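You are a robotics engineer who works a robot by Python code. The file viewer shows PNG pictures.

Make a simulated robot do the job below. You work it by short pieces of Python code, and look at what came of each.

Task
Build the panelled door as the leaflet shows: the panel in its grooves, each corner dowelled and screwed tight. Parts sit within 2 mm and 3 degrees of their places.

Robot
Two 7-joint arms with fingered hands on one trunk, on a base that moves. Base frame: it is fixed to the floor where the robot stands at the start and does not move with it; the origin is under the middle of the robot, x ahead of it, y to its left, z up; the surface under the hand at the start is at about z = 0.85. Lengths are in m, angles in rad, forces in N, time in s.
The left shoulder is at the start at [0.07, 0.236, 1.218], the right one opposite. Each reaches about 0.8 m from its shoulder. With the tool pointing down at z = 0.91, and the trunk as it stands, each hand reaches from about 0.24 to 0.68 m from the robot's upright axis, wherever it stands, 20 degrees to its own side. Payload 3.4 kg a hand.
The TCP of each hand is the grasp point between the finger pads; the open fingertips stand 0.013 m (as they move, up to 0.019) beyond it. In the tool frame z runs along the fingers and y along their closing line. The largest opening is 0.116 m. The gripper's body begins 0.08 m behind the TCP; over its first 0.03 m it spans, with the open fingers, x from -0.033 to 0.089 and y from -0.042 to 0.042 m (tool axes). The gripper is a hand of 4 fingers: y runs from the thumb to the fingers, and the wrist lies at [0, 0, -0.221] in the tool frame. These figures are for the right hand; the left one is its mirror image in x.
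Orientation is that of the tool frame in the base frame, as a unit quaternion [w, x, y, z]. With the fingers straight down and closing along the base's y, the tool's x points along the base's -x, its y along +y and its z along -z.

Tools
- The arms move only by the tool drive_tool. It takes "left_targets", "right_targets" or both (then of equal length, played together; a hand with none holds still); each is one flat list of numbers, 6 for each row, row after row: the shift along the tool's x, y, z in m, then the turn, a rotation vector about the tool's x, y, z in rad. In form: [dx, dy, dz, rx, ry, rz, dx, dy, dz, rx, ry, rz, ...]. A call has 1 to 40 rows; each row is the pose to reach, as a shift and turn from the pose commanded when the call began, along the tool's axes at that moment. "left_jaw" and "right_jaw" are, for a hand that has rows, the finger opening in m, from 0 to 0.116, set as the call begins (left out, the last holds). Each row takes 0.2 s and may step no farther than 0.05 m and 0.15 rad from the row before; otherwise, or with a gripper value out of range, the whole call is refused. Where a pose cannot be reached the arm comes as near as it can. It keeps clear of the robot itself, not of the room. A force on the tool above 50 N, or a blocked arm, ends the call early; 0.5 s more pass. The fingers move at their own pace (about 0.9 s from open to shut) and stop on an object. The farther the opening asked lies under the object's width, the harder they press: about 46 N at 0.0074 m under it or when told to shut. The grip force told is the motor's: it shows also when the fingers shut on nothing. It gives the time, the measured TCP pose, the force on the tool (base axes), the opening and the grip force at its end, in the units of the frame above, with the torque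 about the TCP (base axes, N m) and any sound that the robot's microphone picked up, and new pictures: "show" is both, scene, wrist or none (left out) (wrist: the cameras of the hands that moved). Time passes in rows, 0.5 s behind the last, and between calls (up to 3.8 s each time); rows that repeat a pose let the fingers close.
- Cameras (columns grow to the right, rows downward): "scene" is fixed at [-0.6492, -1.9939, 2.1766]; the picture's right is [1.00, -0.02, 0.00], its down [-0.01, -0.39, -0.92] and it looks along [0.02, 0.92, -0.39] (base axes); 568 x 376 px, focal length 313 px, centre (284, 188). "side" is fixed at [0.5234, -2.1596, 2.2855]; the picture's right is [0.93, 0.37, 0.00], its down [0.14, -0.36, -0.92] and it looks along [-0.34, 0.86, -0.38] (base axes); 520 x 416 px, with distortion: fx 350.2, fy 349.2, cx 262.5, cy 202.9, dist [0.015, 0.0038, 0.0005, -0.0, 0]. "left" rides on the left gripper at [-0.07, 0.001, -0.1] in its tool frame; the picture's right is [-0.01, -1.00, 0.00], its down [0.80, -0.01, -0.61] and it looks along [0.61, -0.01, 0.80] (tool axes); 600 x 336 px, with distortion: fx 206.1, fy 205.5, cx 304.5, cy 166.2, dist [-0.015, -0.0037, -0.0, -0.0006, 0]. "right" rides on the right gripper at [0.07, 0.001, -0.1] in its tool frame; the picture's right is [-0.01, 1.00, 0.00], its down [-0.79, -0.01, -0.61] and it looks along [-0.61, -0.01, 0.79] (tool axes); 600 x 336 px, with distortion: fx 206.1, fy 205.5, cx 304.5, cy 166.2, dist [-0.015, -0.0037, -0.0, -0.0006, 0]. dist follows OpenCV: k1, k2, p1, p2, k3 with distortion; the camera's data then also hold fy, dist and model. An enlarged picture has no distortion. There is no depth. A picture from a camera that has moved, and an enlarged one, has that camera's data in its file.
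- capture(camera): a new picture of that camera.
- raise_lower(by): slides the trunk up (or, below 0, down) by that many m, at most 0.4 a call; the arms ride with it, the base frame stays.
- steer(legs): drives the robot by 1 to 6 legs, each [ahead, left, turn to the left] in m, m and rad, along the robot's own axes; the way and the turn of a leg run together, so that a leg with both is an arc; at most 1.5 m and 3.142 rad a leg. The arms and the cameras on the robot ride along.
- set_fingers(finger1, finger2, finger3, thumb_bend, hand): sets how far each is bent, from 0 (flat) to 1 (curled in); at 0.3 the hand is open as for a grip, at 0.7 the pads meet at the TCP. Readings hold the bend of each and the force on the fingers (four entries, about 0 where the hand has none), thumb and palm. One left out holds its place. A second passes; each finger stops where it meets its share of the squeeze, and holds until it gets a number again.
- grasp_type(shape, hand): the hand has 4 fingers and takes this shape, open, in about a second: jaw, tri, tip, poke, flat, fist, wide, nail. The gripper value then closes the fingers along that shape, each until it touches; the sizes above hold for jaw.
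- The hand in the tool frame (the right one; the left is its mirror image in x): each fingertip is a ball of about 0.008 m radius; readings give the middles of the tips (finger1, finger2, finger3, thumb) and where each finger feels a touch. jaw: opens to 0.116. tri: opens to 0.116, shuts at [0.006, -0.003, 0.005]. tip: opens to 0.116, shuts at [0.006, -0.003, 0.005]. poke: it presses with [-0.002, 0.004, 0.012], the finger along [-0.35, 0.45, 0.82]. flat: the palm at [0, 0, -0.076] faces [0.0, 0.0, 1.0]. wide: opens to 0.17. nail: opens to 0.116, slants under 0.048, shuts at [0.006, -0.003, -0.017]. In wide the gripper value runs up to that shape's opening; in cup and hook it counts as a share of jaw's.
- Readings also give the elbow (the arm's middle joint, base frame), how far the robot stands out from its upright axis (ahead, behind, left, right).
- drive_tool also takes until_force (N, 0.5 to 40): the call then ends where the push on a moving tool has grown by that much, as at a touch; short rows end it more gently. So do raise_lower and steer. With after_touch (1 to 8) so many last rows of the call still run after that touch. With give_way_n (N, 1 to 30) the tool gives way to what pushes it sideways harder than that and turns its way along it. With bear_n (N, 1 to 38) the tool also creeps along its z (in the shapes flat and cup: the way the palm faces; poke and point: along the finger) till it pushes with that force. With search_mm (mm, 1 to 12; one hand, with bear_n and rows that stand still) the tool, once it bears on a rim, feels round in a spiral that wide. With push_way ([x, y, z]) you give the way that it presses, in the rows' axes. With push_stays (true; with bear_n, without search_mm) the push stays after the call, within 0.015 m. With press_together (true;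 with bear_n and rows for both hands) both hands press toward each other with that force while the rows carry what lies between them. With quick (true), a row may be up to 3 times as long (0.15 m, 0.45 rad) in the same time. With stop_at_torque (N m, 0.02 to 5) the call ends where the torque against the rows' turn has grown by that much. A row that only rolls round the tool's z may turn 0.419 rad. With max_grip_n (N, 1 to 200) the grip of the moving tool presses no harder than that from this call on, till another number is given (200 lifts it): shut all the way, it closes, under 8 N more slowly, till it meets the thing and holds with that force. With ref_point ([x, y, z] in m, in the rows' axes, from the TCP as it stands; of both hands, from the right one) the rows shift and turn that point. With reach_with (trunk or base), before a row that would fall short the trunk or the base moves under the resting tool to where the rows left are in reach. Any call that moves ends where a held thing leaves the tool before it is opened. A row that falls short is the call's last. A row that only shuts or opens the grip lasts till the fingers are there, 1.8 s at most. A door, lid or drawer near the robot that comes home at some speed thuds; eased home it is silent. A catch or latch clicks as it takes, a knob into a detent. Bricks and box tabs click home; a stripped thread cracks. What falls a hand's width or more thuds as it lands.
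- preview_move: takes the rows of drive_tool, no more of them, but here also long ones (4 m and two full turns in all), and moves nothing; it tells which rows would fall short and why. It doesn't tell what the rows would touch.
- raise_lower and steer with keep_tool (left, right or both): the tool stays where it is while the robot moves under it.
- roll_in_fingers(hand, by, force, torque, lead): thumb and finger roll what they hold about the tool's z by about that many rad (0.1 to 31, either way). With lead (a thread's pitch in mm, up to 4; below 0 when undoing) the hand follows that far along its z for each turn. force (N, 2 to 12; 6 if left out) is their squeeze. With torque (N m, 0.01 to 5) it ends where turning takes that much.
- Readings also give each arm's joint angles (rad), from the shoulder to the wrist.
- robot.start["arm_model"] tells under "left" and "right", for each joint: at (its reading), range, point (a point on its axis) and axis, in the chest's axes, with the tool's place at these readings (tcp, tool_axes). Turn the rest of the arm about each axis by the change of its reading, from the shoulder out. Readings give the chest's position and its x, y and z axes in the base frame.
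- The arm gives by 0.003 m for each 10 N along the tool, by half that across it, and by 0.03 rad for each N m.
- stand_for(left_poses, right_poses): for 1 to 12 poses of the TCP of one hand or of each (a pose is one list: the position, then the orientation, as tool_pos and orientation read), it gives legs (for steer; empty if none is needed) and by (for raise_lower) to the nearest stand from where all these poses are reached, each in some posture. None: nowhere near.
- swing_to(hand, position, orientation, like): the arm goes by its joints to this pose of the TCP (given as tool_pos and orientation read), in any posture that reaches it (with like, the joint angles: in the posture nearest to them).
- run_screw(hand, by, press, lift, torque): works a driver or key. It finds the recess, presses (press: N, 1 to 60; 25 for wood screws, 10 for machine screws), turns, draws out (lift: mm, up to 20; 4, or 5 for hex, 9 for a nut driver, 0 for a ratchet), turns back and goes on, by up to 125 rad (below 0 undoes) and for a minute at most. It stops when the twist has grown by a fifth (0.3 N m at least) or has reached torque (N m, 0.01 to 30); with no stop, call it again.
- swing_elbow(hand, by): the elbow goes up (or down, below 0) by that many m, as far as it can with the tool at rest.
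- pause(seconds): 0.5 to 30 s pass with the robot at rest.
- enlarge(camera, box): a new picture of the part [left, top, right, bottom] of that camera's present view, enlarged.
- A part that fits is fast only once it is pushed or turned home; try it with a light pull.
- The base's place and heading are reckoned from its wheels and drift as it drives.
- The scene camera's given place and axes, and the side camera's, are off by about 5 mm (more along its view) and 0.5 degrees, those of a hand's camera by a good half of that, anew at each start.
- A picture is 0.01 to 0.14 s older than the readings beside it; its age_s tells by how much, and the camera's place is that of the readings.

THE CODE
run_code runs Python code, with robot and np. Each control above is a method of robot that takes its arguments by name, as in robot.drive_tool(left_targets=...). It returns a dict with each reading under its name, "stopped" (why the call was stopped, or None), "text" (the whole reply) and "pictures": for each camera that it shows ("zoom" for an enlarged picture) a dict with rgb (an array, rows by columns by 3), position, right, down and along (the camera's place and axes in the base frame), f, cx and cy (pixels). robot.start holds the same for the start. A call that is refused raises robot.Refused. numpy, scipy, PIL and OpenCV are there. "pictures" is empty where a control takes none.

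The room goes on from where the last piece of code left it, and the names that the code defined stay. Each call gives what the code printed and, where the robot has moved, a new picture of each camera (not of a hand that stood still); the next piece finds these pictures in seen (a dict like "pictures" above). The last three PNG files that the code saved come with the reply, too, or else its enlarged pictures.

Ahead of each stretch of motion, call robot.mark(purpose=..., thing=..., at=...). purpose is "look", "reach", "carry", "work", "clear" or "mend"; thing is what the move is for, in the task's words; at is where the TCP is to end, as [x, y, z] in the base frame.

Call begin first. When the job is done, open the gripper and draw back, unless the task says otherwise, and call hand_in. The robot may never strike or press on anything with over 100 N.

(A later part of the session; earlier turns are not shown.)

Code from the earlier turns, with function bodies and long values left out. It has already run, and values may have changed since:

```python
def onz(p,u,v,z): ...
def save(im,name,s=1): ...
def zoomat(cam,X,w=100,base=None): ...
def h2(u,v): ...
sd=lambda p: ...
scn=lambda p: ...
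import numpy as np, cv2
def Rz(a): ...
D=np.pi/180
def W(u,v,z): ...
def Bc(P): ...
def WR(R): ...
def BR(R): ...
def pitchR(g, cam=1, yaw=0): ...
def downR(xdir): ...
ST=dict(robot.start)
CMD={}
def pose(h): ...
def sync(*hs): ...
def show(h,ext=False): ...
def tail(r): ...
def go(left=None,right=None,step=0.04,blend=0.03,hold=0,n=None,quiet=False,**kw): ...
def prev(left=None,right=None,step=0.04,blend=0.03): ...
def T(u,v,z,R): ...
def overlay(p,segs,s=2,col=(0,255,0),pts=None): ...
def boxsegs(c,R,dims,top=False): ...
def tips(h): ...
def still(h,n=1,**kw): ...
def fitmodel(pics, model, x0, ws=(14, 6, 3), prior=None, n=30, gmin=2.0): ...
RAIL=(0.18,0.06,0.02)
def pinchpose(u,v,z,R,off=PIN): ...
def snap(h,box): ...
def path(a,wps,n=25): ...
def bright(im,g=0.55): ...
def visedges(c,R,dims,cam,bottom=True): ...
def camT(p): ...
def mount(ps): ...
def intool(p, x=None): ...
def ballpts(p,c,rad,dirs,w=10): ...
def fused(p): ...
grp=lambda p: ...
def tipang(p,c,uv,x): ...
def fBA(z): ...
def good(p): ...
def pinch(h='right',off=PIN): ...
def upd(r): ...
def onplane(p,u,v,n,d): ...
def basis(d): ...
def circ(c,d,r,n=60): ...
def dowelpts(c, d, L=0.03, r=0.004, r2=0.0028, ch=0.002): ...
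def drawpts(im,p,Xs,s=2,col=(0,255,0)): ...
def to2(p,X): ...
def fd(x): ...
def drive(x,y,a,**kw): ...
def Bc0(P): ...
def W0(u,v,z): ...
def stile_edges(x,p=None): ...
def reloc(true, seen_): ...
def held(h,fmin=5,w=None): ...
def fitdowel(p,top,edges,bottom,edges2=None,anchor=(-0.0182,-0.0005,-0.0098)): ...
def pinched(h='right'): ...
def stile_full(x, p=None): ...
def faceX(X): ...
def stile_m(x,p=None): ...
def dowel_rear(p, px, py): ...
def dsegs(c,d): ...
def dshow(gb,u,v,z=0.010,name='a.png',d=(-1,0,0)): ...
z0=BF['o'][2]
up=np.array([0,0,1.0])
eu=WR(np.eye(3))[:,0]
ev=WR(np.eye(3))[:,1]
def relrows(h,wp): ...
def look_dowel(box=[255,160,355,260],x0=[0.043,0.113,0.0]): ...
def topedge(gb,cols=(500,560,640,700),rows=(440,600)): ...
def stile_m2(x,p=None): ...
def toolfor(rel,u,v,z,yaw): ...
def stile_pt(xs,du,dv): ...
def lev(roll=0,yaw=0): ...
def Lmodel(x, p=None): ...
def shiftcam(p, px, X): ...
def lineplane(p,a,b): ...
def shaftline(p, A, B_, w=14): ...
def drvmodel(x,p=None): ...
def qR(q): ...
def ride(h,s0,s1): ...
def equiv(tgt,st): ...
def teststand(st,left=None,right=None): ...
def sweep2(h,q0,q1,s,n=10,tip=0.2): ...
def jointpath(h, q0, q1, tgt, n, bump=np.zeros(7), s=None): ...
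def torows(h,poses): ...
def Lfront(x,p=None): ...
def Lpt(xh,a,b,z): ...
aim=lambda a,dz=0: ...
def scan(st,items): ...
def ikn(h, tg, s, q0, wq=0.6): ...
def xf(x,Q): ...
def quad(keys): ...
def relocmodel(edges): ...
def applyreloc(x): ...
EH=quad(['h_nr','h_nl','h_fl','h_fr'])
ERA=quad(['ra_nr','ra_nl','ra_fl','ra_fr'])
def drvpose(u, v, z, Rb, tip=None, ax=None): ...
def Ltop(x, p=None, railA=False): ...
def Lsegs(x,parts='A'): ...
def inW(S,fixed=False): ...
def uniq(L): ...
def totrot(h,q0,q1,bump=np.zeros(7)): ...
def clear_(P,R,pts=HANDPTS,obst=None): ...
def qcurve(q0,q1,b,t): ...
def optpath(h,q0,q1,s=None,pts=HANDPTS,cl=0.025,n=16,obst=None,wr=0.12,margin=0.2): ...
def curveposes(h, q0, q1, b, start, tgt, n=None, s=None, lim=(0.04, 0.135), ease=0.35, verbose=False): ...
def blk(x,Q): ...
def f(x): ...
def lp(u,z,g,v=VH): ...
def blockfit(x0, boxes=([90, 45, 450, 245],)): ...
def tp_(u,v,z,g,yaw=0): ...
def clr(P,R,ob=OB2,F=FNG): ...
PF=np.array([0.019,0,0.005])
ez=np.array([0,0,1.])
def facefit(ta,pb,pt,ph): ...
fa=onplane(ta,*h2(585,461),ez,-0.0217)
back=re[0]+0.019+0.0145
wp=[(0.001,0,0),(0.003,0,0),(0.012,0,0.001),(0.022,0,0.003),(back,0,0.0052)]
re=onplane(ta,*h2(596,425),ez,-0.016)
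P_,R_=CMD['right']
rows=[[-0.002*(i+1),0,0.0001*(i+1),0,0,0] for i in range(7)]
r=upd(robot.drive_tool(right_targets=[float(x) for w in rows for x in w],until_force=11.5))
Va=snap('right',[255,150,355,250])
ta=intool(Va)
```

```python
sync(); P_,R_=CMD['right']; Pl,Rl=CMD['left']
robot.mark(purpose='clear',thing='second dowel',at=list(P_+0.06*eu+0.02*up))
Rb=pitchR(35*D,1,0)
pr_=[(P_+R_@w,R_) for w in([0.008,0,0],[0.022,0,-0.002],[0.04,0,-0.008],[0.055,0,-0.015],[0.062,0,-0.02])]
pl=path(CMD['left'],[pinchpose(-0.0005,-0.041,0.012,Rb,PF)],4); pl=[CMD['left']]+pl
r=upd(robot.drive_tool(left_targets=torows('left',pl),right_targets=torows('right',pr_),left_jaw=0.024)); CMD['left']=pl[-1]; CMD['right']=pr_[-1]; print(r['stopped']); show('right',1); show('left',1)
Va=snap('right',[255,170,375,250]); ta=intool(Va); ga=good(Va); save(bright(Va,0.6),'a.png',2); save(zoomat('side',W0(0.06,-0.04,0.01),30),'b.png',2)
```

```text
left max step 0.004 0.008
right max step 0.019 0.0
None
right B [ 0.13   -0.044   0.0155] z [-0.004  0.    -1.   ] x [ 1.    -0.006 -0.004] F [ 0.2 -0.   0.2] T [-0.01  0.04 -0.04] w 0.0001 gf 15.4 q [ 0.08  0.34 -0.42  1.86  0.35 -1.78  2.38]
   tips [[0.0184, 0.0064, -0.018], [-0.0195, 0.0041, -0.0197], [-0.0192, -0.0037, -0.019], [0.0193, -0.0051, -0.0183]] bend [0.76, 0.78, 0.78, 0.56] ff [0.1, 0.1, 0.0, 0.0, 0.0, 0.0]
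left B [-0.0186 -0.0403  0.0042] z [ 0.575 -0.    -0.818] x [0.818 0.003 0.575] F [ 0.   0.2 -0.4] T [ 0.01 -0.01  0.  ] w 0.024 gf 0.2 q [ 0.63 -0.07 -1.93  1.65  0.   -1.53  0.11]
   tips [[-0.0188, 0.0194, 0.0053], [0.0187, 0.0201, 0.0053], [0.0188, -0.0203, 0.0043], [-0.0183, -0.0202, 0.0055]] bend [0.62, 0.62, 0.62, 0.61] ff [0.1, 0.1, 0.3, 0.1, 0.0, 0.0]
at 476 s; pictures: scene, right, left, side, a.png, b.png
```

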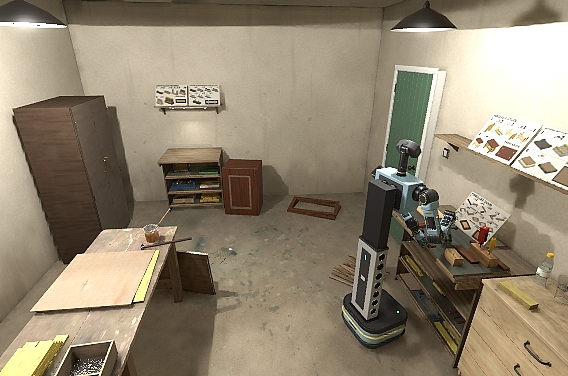

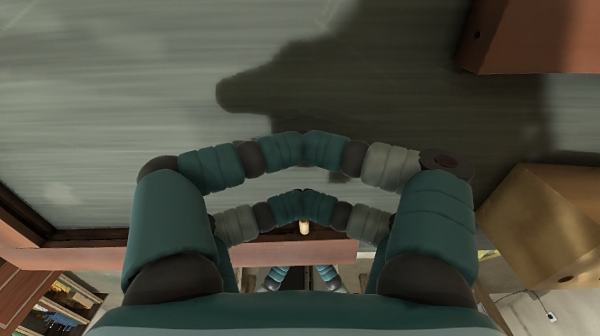

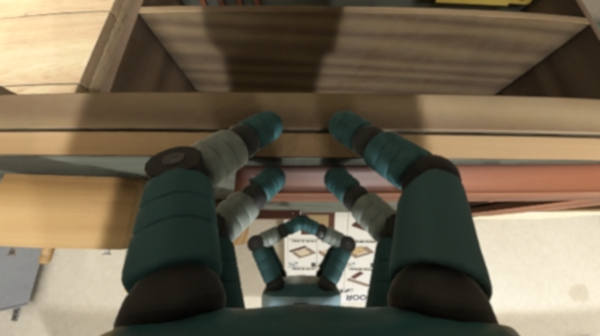

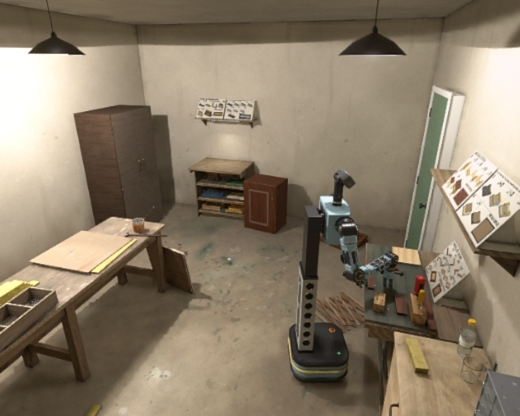

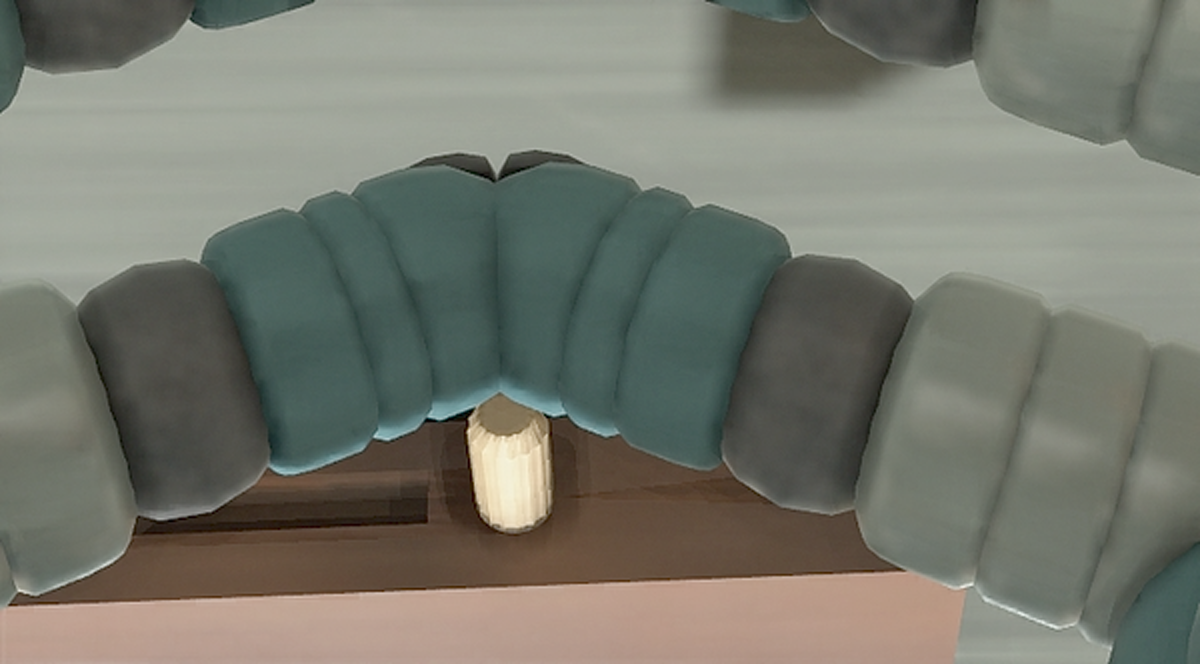

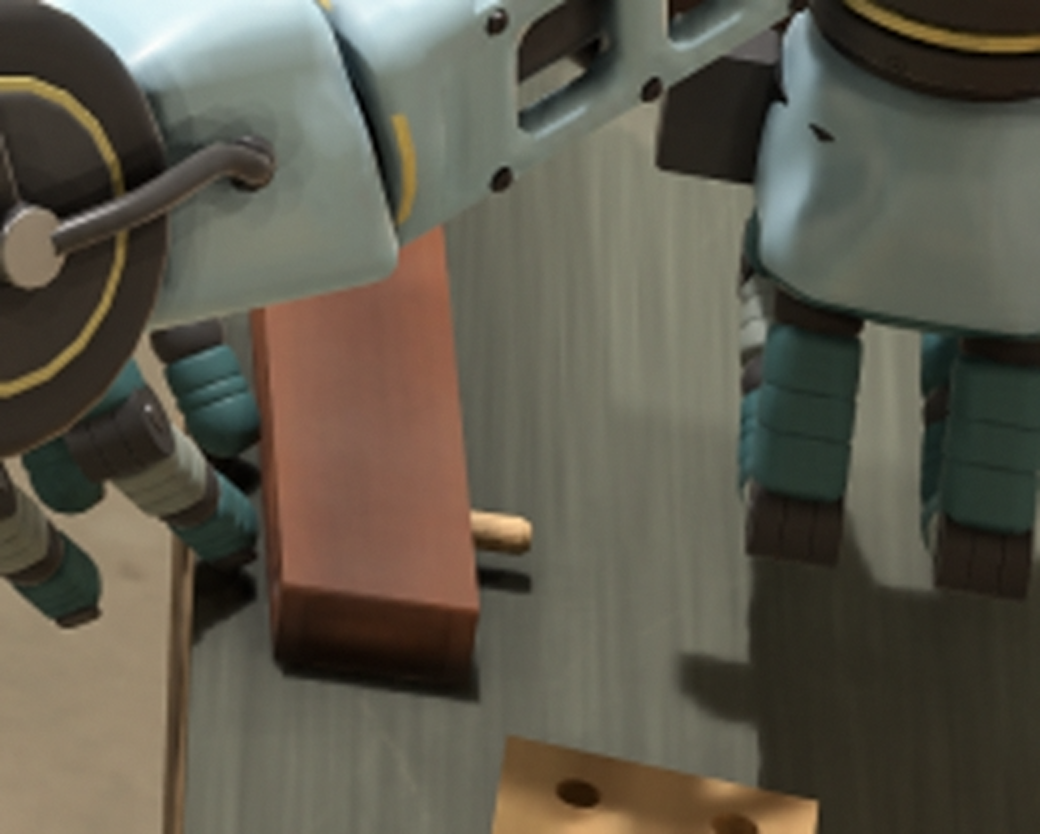

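```python
for dz in(-0.001,0,0.001):
    rear=Bc(onz(ga,*h2(508,413),z0+0.010+dz)); t1=Bc(onz(ga,*h2(20,604),z0+0.02+dz)); t2=Bc(onz(ga,*h2(900,573),z0+0.02+dz)); b1=Bc(onz(ga,*h2(440,421),z0+dz)); tt=(t1-t2)/np.linalg.norm(t1-t2); nn=np.array([tt[1],-tt[0],0]); print(dz,rear,t1,t2,b1,'yaw',np.arctan2(nn[1],nn[0]).round(3),'out',((rear-t1)@nn).round(4),((rear-b1)@nn).round(4))
sb=scn(zoomat('scene',W0(0.12,0.08,0),90)); sa=sd(zoomat('side',W0(0.12,0.08,0),90))
xs_=fitmodel([sb],lambda x,p=None: inW(Lsegs(x),True),[0.0,0.245,0.05],ws=(14,8,4,2))
save(overlay(sb,inW(Lsegs(xs_),True),2),'b.png'); save(overlay(sa,inW(Lsegs(xs_),True),2),'c.png')
```

```text
-0.001 [ 0.0653 -0.0427  0.009 ] [0.0485 0.0065 0.019 ] [ 0.053 -0.081  0.019] [ 0.051  -0.0351 -0.001 ] yaw 0.051 out 0.0143 0.0138
0 [ 0.0666 -0.0427  0.01  ] [0.0501 0.0059 0.02  ] [ 0.0545 -0.0807  0.02  ] [ 0.0524 -0.0351  0.    ] yaw 0.051 out 0.014 0.0138
0.001 [ 0.0679 -0.0427  0.011 ] [0.0517 0.0054 0.021 ] [ 0.0561 -0.0803  0.021 ] [ 0.0537 -0.0352  0.001 ] yaw 0.051 out 0.0137 0.0138
fit [0.0011 0.24   0.0528] n 88 inl 74 med 0.22
at 476 s; pictures: b.png, c.png
```

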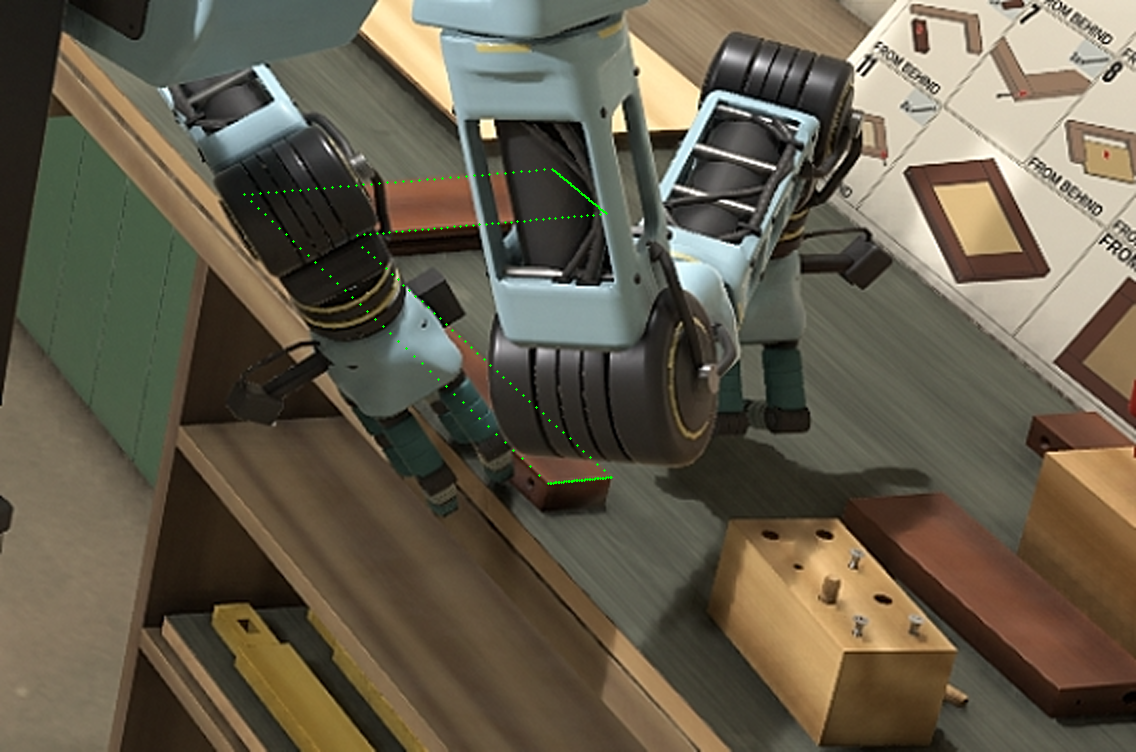

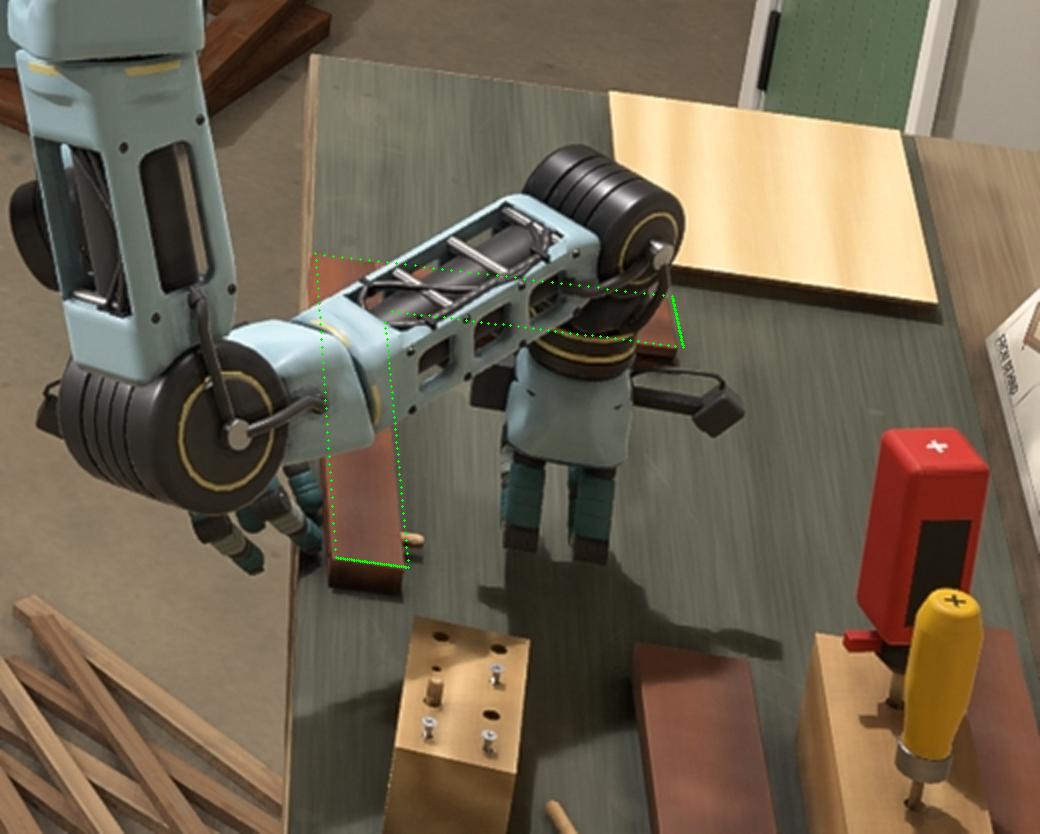

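```python
Rg=downR(91.5*D); P_,R_=CMD['right']
wp=[(P_+0.03*up+0.01*eu,R_),T(0.1835,-0.147,0.062,Rg)]
r=prev(right=wp); assert r['text'].startswith('every row is in reach')
robot.mark(purpose='reach',thing='second rail',at=list(W(0.1845,-0.147,0.0155)))
r=go(right=wp,step=0.04,blend=0.025,right_jaw=0.116,max_grip_n=12)
r=upd(robot.grasp_type(shape='jaw',hand='right')); show('right',1)
full=snap('right',[0,0,600,336]); gf_=good(full)
x=fitmodel([gf_],relocmodel([ERA[0],ERA[1],ERA[2],EH[0],EH[1]]),[0,0,0],ws=(8,4,2))
save(overlay(gf_,relocmodel(ERA+EH)(x),2,pts=[t-up*(Bc(t)[2]-0.02) for t in tips('right')]),'a.png'); print([Bc(t).round(4) for t in tips('right')])
```

```text
every row is in reach | right fingertips at the last pose, as now bent (base frame): [[0.635, -0.102, 0.951], [0.638, -0.14, 0.952], [0.63, -0.141, 0.952], [0.624, -0.103, 0.951]]
right B [ 0.1829 -0.1451  0.0607] z [ 0.006  0.003 -1.   ] x [-0.024  1.     0.002] F [-0.2 -0.3  0.7] T [ 0.03  0.01 -0.02] w 0.1159 gf 0.0 q [ 0.21  0.86 -0.47  1.9   0.85 -1.63  0.83]
   err mm [-0.6  1.9 -1.3] rot [ 0.003 -0.006 -0.003]
stopped: None | right joints allow a turn about the tool's z of: [2.967, -4.014] | stops so far: 1, the hardest at 51 N
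right B [ 0.1831 -0.1456  0.0607] z [ 0.006  0.003 -1.   ] x [-0.022  1.     0.002] F [-0.7 -0.8  0.5] T [-0.05 -0.03 -0.03] w 0.1159 gf 0.1 q [ 0.21  0.86 -0.47  1.9   0.85 -1.63  0.84]
   tips [[0.0188, 0.0659, 0.0056], [-0.0189, 0.0652, 0.0043], [-0.0193, -0.0657, 0.0055], [0.0186, -0.066, 0.0051]] bend [0.3, 0.3, 0.3, 0.29] ff [0.0, 0.0, 0.0, 0.1, 0.0, 0.0]
fit [-0.0025 -0.0005 -0.0013] n 103 inl 99 med 0.24
[array([ 0.2486, -0.1254,  0.0555]), array([ 0.2487, -0.1631,  0.0567]), array([ 0.1178, -0.1664,  0.0548]), array([ 0.1167, -0.1285,  0.0553])]
at 481 s; pictures: scene, right, side, a.png
```

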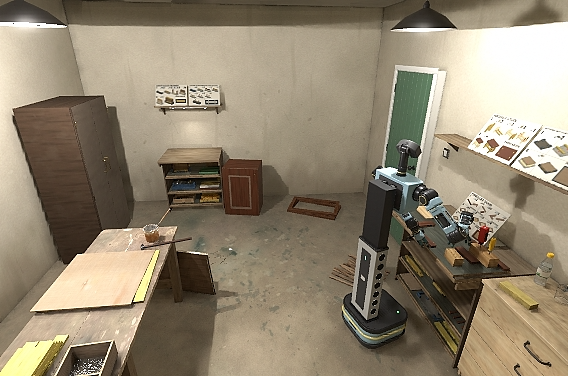

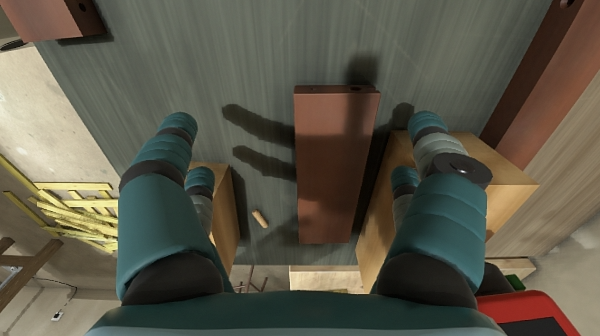

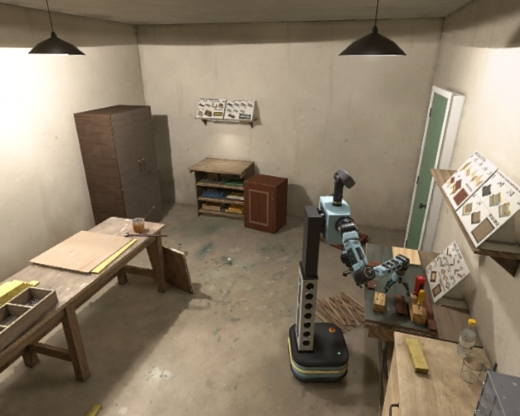

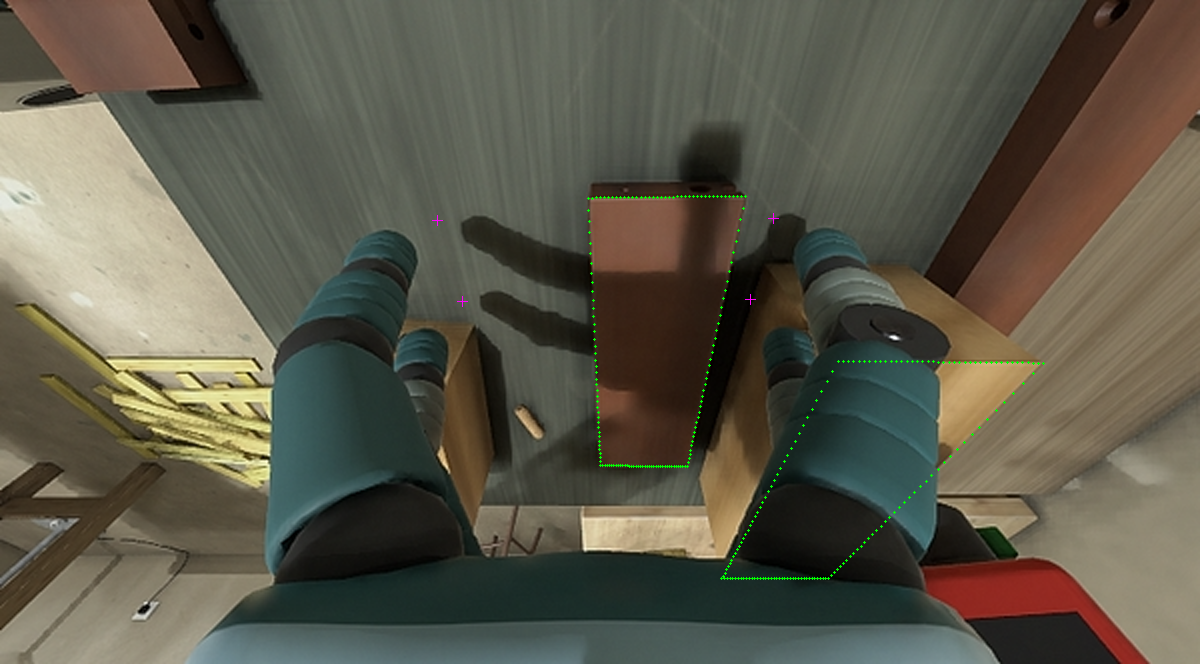

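```python
P_,R_=CMD['right']
r=go(right=[(P_-0.0455*up-0.002*ev-0.0005*eu,R_)],step=0.012,until_force=5); print(ST['right_finger forces'],ST.get('right_touch'))
assert not r['stopped'] and max(ST['right_finger forces'])<2
r=still('right',4,right_jaw=0.04,max_grip_n=12); held('right',5,0.058); print(ST.get('right_touch'))
full=snap('right',[0,0,600,336]); gf_=good(full); save(bright(gf_,0.8),'a.png',2); save(zoomat('side',W0(0.18,-0.2,0.02),60),'b.png',2)
```

```text
right B [ 0.182  -0.1457  0.0151] z [ 0.006  0.003 -1.   ] x [-0.022  1.     0.002] F [ 0.1 -0.   0. ] T [ 0.03 -0.01 -0.01] w 0.1159 gf 0.0 q [ 0.18  0.81 -0.52  1.79  0.78 -1.52  0.8 ]
   err mm [-1.   3.3 -1.4] rot [ 0.003 -0.006 -0.004]
stopped: None | right joints allow a turn about the tool's z of: [2.967, -4.014] | stops so far: 1, the hardest at 51 N
[0.0, 0.1, 0.0, 0.1, 0.0, 0.1] None
right B [ 0.1822 -0.1456  0.0149] z [ 0.009  0.002 -1.   ] x [-0.024  1.     0.002] F [ 1.  -0.4  0.4] T [-0.   -0.02  0.05] w 0.0591 gf 12.0 q [ 0.18  0.81 -0.52  1.79  0.78 -1.52  0.8 ]
   tips [[0.018, 0.0378, 0.0048], [-0.0192, 0.0432, 0.0082], [-0.0193, -0.0277, 0.0041], [0.0181, -0.0329, 0.0039]] bend [0.49, 0.45, 0.56, 0.52] ff [12.6, 3.5, 6.2, 0.0, 9.8, 0.1]
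stopped: None | right joints allow a turn about the tool's z of: [2.967, -4.014] | stops so far: 1, the hardest at 51 N
held False [12.6  3.5  6.2  9.8] 0.0591
[[0.0186, 0.0325, 0.0035], [-0.0193, 0.0383, 0.0079], [-0.0179, -0.0218, 0.0043], [0.0186, -0.0274, 0.0045]]
at 486 s; pictures: scene, right, side, a.png, b.png
```

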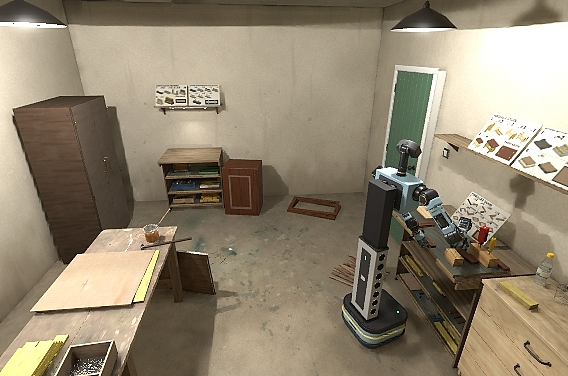

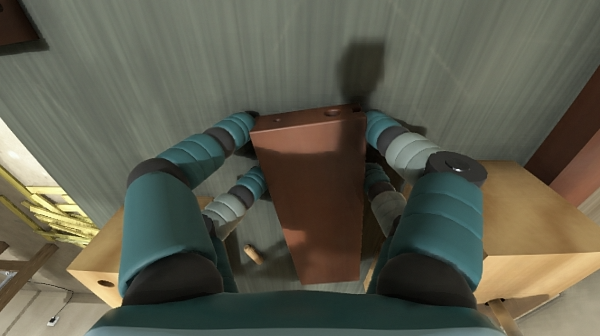

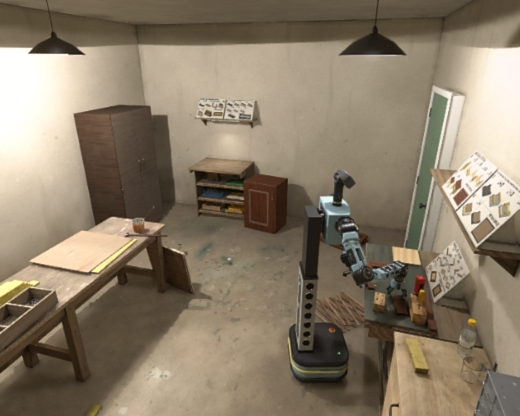

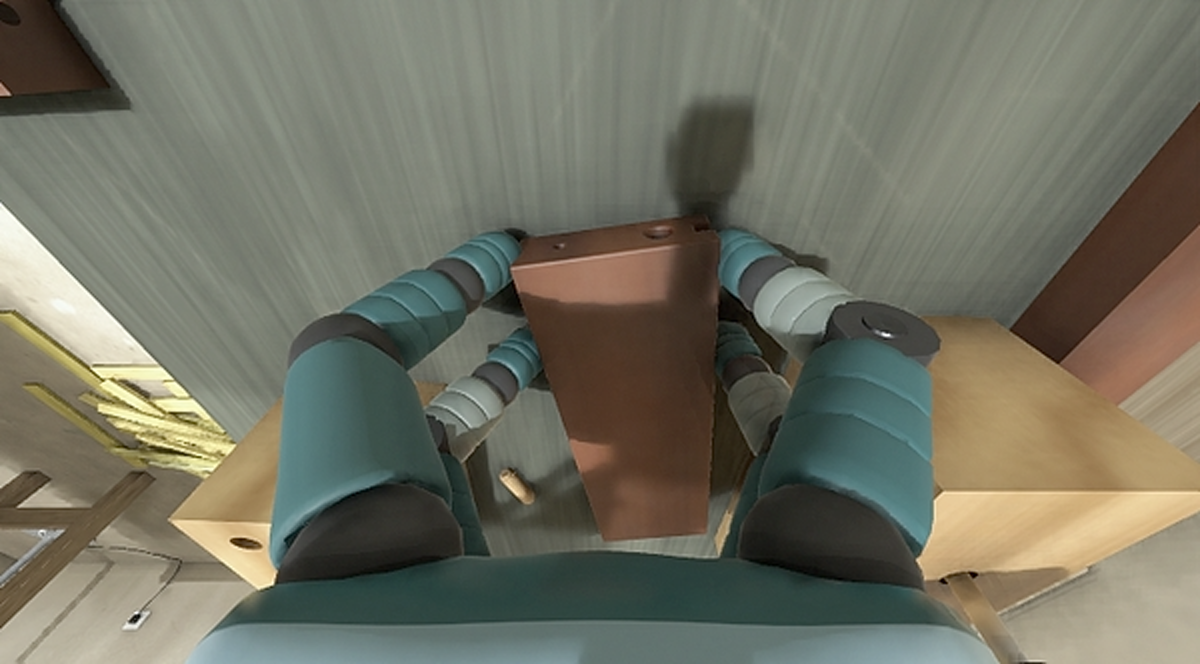

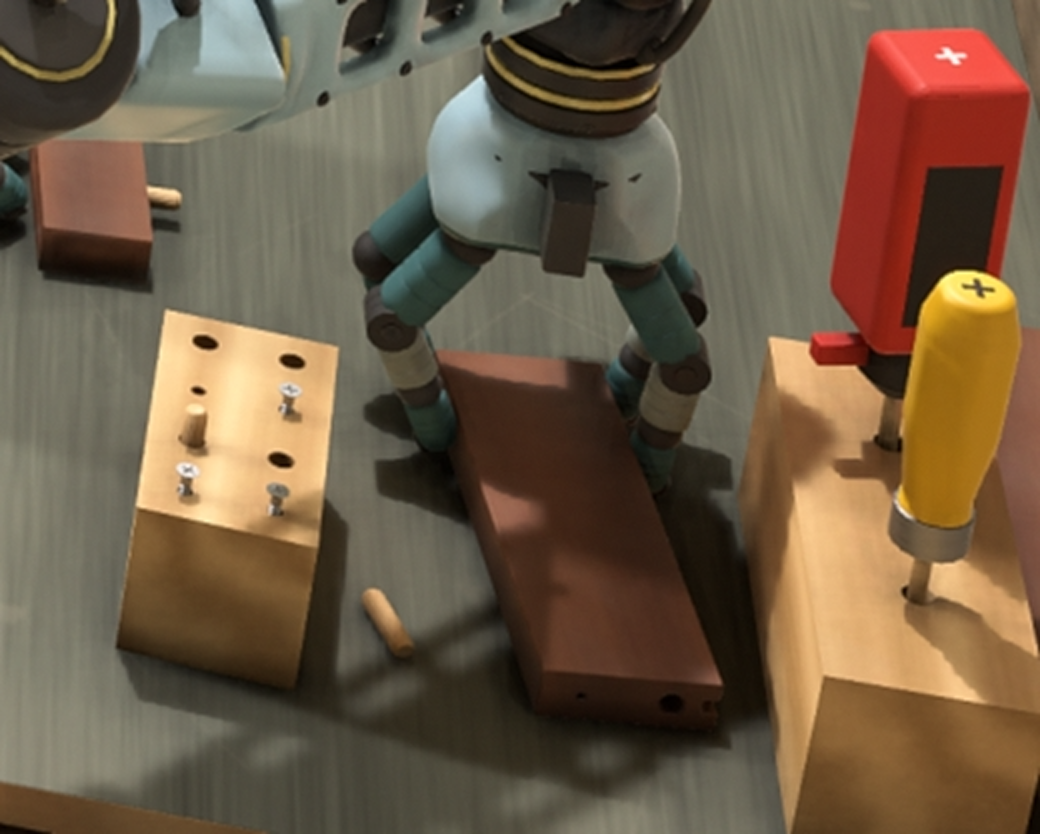

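```python
def railm(x,p=None):
    S=boxsegs(W(x[0],x[1],0.01),WR(Rz(x[2])),RAIL,top=True); return S
def railfit(g_,x0,ws=(10,5,2)):
    def m(x,p=None):
        f=lambda a_,b_: W(x[0],x[1],0.02)+WR(Rz(x[2]))@np.array([a_,b_,0])
        return [(f(0.09,-0.028),f(0.09,0.028)),(f(0.088,0.03),f(-0.06,0.03)),(f(0.088,-0.03),f(-0.06,-0.03)),(f(-0.09,-0.028),f(-0.09,0.028))]
    return fitmodel([g_],m,x0,ws=ws)
xr=railfit(gf_,[0.198,-0.208,100*D]); save(overlay(gf_,railm(xr),2),'a.png')
Pm,Rm=pose('right'); rel=(Rm.T@(W(xr[0],xr[1],0.01)-Pm),Rm.T@WR(Rz(xr[2]))); print('rel',rel[0],np.degrees(xr[2]),np.degrees(np.arctan2(rel[1][1,0],rel[1][0,0])))
# target: rail's +x end towards the stile; groove (rail's -y side) to +v
yL=0.051; nL=np.array([np.cos(yL),np.sin(yL)]); tL=np.array([-np.sin(yL),np.cos(yL)]); HD=np.array([0.0525,-0.0434])
def railtarget(gap): return HD-0.015*tL+(0.09+gap)*nL
cT=railtarget(0.024); print(cT)
def poly(c_,a_,dims=(0.18,0.06)):
    R2=Rz(a_)[:2,:2]; h=np.array(dims)/2; cs=[c_+R2@(h*s) for s in([1,1],[1,-1],[-1,-1],[-1,1])]
    return np.vstack([np.linspace(cs[i],cs[(i+1)%4],30) for i in range(4)])
def d2box(X,b_): 
    d=np.stack([np.maximum(b_[0]-X[:,0],X[:,0]-b_[1]),np.maximum(b_[2]-X[:,1],X[:,1]-b_[3])],1); return np.where((d>0).any(1),np.linalg.norm(np.maximum(d,0),axis=1),d.max(1)).min()
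OB={'block':(0.046,0.113,-0.315,-0.19),'fallen':(0.127,0.148,-0.29,-0.253),'holder':(0.26,0.333,-0.345,-0.155),'dowel':(0.05,0.068,-0.048,-0.039),'stile':(0.01,0.055,-0.09,0.26),'stileB':(0.344,0.39,-0.39,-0.048)}
e0=xr[:2]+0.06*np.array([np.cos(xr[2]),np.sin(xr[2])]); aT=np.pi+yL; e1=cT+0.06*np.array([np.cos(aT),np.sin(aT)])
rp=[]
N=14
for i in range(1,N+1):
    t=i/N; s1=np.clip(t/0.85,0,1); s1=3*s1**2-2*s1**3; s2=np.clip((t-0.12)/0.88,0,1); s2=0.4*s2+0.6*(3*s2**2-2*s2**3)
    e=e0+(e1-e0)*s1+np.array([0.012,0.012])*np.sin(np.pi*s1)+np.array([0.012,0])*np.sin(np.pi*t**2); a_=xr[2]+(aT-xr[2])*s2; c_=e-0.06*np.array([np.cos(a_),np.sin(a_)])
    rp.append((c_,a_)); X=poly(c_,a_); print(c_.round(3),round(np.degrees(a_)),{k:round(d2box(X,b_),3) for k,b_ in OB.items()})
```

```text
fit [ 0.1982 -0.2092  1.7304] n 101 inl 100 med 0.12
rel [-0.064   0.0145  0.0049] 99.14607401287329 -7.797897822984122
[ 0.1671 -0.0526]
[ 0.198 -0.207] 99 {'block': np.float64(0.051), 'fallen': np.float64(0.026), 'holder': np.float64(0.019), 'dowel': np.float64(0.113), 'stile': np.float64(0.104), 'stileB': np.float64(0.103)}
[ 0.197 -0.199] 100 {'block': np.float64(0.051), 'fallen': np.float64(0.027), 'holder': np.float64(0.018), 'dowel': np.float64(0.107), 'stile': np.float64(0.1), 'stileB': np.float64(0.102)}
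[ 0.198 -0.187] 104 {'block': np.float64(0.053), 'fallen': np.float64(0.035), 'holder': np.float64(0.011), 'dowel': np.float64(0.099), 'stile': np.float64(0.093), 'stileB': np.float64(0.095)}
[ 0.2   -0.173] 110 {'block': np.float64(0.057), 'fallen': np.float64(0.046), 'holder': np.float64(0.001), 'dowel': np.float64(0.088), 'stile': np.float64(0.086), 'stileB': np.float64(0.085)}
[ 0.201 -0.156] 117 {'block': np.float64(0.064), 'fallen': np.float64(0.061), 'holder': np.float64(-0.009), 'dowel': np.float64(0.077), 'stile': np.float64(0.078), 'stileB': np.float64(0.075)}
[ 0.2   -0.139] 125 {'block': np.float64(0.071), 'fallen': np.float64(0.078), 'holder': np.float64(-0.017), 'dowel': np.float64(0.066), 'stile': np.float64(0.069), 'stileB': np.float64(0.067)}
[ 0.198 -0.123] 134 {'block': np.float64(0.078), 'fallen': np.float64(0.096), 'holder': np.float64(-0.017), 'dowel': np.float64(0.055), 'stile': np.float64(0.059), 'stileB': np.float64(0.062)}
[ 0.194 -0.107] 142 {'block': np.float64(0.085), 'fallen': np.float64(0.113), 'holder': np.float64(-0.006), 'dowel': np.float64(0.046), 'stile': np.float64(0.049), 'stileB': np.float64(0.06)}
[ 0.189 -0.093] 151 {'block': np.float64(0.091), 'fallen': np.float64(0.13), 'holder': np.float64(0.002), 'dowel': np.float64(0.038), 'stile': np.float64(0.041), 'stileB': np.float64(0.062)}
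[ 0.184 -0.08 ] 160 {'block': np.float64(0.097), 'fallen': np.float64(0.144), 'holder': np.float64(0.015), 'dowel': np.float64(0.03), 'stile': np.float64(0.034), 'stileB': np.float64(0.066)}
[ 0.179 -0.07 ] 167 {'block': np.float64(0.102), 'fallen': np.float64(0.156), 'holder': np.float64(0.036), 'dowel': np.float64(0.023), 'stile': np.float64(0.029), 'stileB': np.float64(0.071)}
[ 0.176 -0.062] 174 {'block': np.float64(0.104), 'fallen': np.float64(0.163), 'holder': np.float64(0.054), 'dowel': np.float64(0.019), 'stile': np.float64(0.028), 'stileB': np.float64(0.076)}
[ 0.172 -0.056] 179 {'block': np.float64(0.104), 'fallen': np.float64(0.167), 'holder': np.float64(0.067), 'dowel': np.float64(0.014), 'stile': np.float64(0.027), 'stileB': np.float64(0.082)}
[ 0.167 -0.053] 183 {'block': np.float64(0.103), 'fallen': np.float64(0.168), 'holder': np.float64(0.077), 'dowel': np.float64(0.008), 'stile': np.float64(0.021), 'stileB': np.float64(0.085)}
at 486 s; pictures: a.png
```

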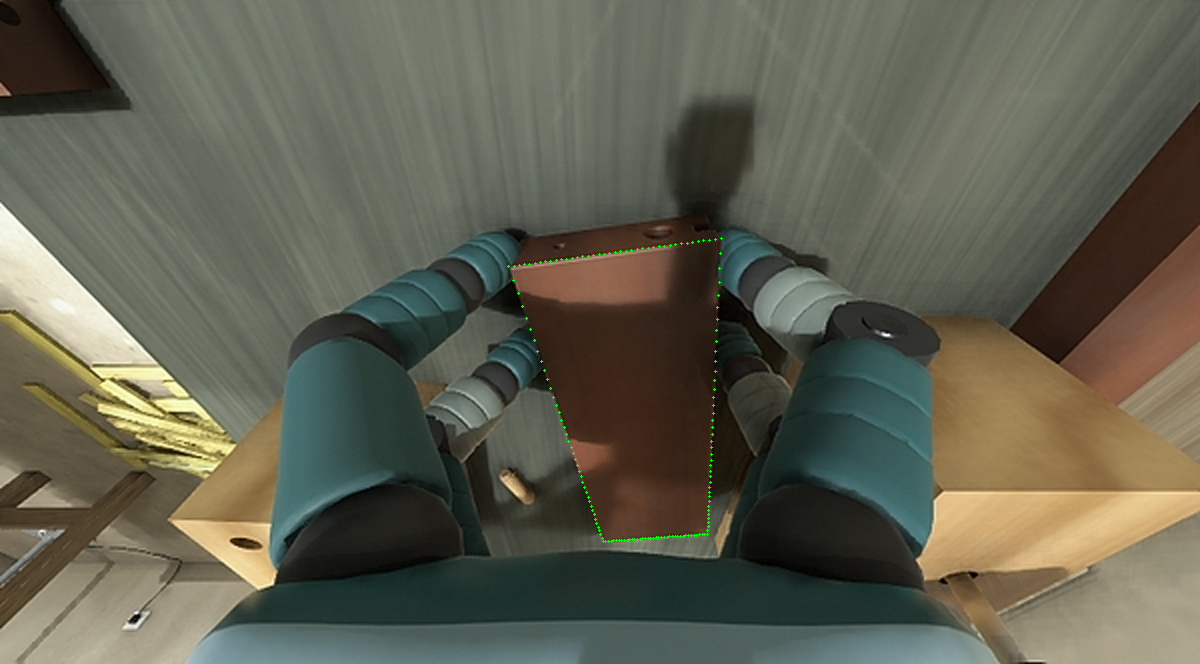

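```python
def ss(x): x=np.clip(x,0,1); return 3*x*x-2*x**3
rp=[];N=18; em=np.array([0.122,-0.045]); mins={k:9 for k in OB}
for i in range(1,N+1):
    t=i/N; s1=ss(t/0.62); s2=np.clip((t-0.22)/0.78,0,1); s2=0.35*s2+0.65*ss(s2)
    e=e0+(em-e0)*s1+(e1-em)*ss((t-0.65)/0.35); a_=xr[2]+(aT-xr[2])*s2; c_=e-0.06*np.array([np.cos(a_),np.sin(a_)])
    rp.append((c_,a_)); X=poly(c_,a_)
    for k,b_ in OB.items(): mins[k]=min(mins[k],round(float(d2box(X,b_)),3))
print(mins)
offz=Bc(CMD['right'][0])[2]-Bc(Pm)[2]; off=CMD['right'][0]-Pm
ps=[toolfor(rel,c_[0],c_[1],0.0103,a_) for c_,a_ in rp]; ps=[(P+off*np.array([1-(i+1)/N]*2+[1]),R) for i,(P,R) in enumerate(ps)]
rows=torows('right',ps); r=robot.preview_move(right_targets=rows); print(r['text'][:100]); assert r['text'].startswith('every row is in reach') and min(mins.values())>0.007
robot.mark(purpose='carry',thing='second rail to the dowel',at=list(ps[-1][0]))
r=upd(robot.drive_tool(right_targets=rows)); CMD['right']=ps[-1]; print(r['stopped']); show('right',1); show('left',1)
full=snap('right',[0,0,600,336]); gf_=good(full); save(bright(gf_,0.8),'a.png',2); save(zoomat('side',W0(0.14,-0.05,0.02),60),'b.png',2)
```

```text
{'block': 0.034, 'fallen': 0.013, 'holder': 0.019, 'dowel': 0.008, 'stile': 0.021, 'stileB': 0.074}
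right max step 0.017 0.137
every row is in reach
right fingertips at the last pose, as now bent (base frame): [[0.523, -0.007, 
None
right B [ 0.0994 -0.0601  0.0168] z [ 0.007  0.013 -1.   ] x [-0.996  0.092 -0.006] F [-1.   0.5  0.6] T [-0.05 -0.   -0.02] w 0.0586 gf 12.1 q [ 0.37  0.83 -0.96  2.    0.76 -1.49 -0.23]
   tips [[0.018, 0.0378, 0.0048], [-0.0192, 0.0432, 0.0082], [-0.0193, -0.0277, 0.0041], [0.0181, -0.0329, 0.0039]] bend [0.49, 0.45, 0.56, 0.52] ff [12.6, 3.1, 6.3, 0.0, 9.5, 0.0]
left B [-0.0185 -0.0404  0.004 ] z [ 0.575 -0.    -0.818] x [0.818 0.003 0.575] F [-0.4  0.  -0.1] T [-0.02 -0.04  0.01] w 0.0241 gf 0.1 q [ 0.63 -0.07 -1.93  1.65 -0.   -1.53  0.11]
   tips [[-0.0188, 0.0194, 0.0053], [0.0187, 0.0201, 0.0053], [0.0188, -0.0203, 0.0043], [-0.0183, -0.0202, 0.0055]] bend [0.62, 0.62, 0.62, 0.61] ff [0.1, 0.0, 0.1, 0.0, 0.0, 0.0]
at 490 s; pictures: scene, right, side, a.png, b.png
```

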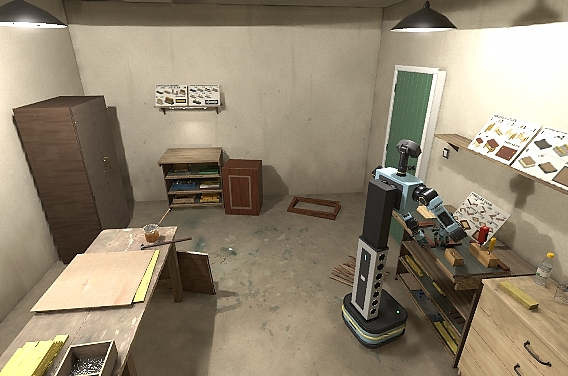

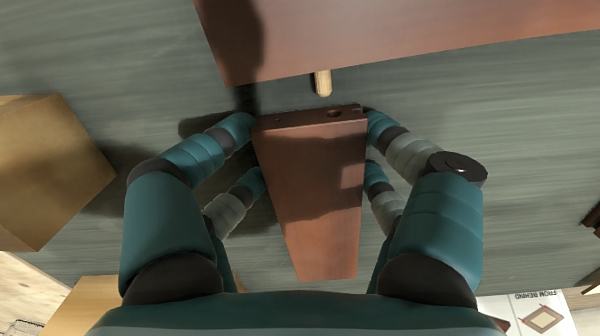

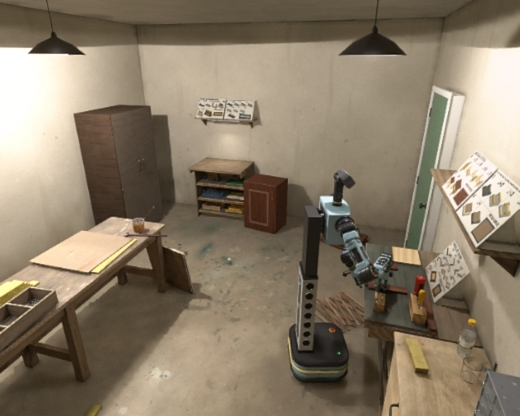

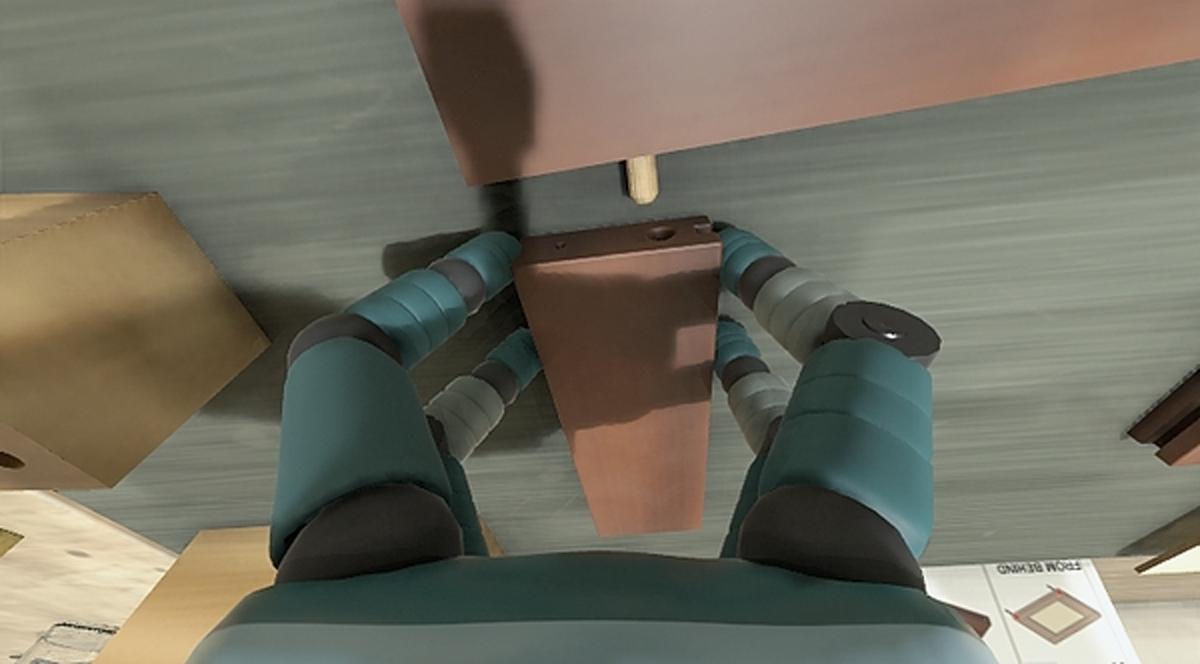

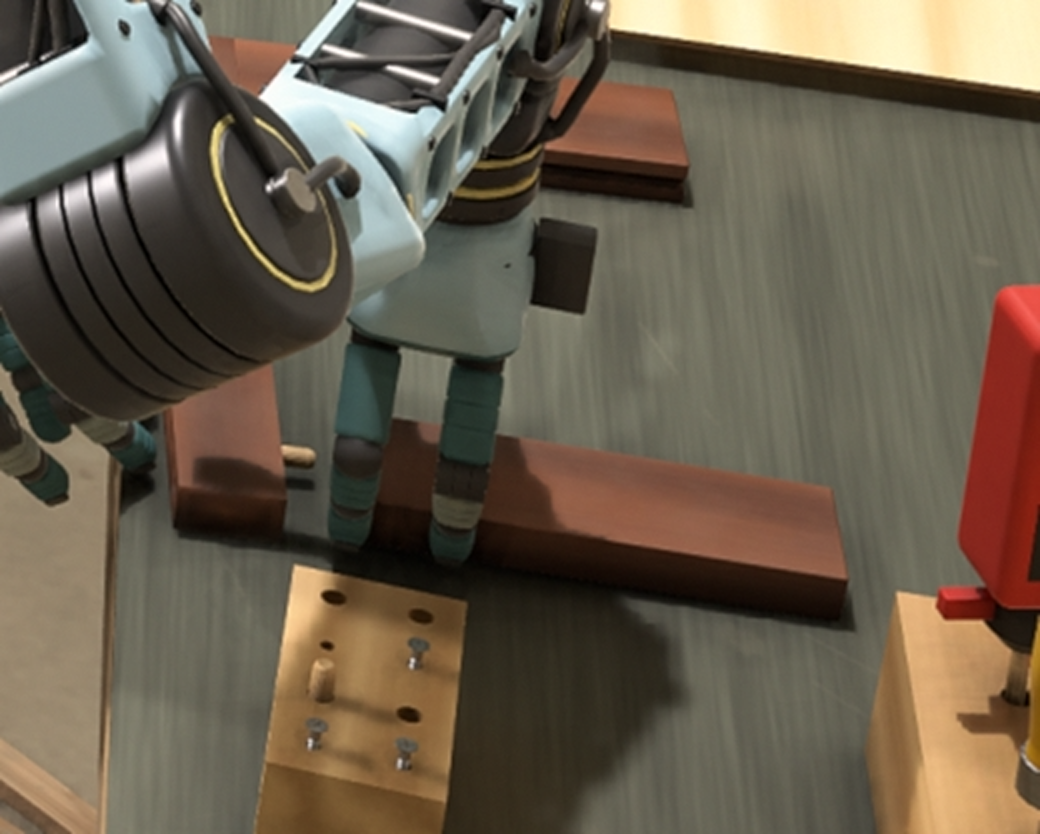

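```python
Vj=snap('right',[200,50,400,162]); gj=good(Vj)
def stileend(x,p=None):
    f=lambda a_,b_: W(x[0],x[1],0.02)+WR(Rz(x[2]))@np.array([a_,b_,0])
    return [(f(0,0.002),f(0,0.14)),(f(-0.002,0),f(-0.035,0))]
xs=fitmodel([gf_],stileend,[0.055,-0.088,0.05],ws=(10,5,2))
xr=railfit(gf_,[cT[0],cT[1],aT])
def relto(xs,xr):
    n=np.array([np.cos(xs[2]),np.sin(xs[2])]); t=np.array([-n[1],n[0]]); d=np.array([np.cos(xr[2]),np.sin(xr[2])]); e=xr[:2]+0.09*d-xs[:2]
    return e@n,e@t-0.03,xr[2]-np.pi-xs[2]
print('gap, side, yaw',np.round(relto(xs,xr),4))
save(overlay(gj,stileend(xs)+railm(xr),2),'a.png')
print('dowel tip',Bc(onz(gf_,*h2(644,201),z0+0.01)),'hole',Bc(onz(gf_,*h2(660,233),z0+0.01)))
```

```text
fit [ 0.0539 -0.0901  0.0637] n 43 inl 43 med 0.03
fit [ 0.1661 -0.0525  3.1733] n 100 inl 95 med 0.29
gap, side, yaw [ 0.0244  0.0033 -0.032 ]
dowel tip [ 0.0654 -0.045   0.01  ] hole [ 0.0756 -0.0405  0.01  ]
at 490 s; pictures: a.png
```

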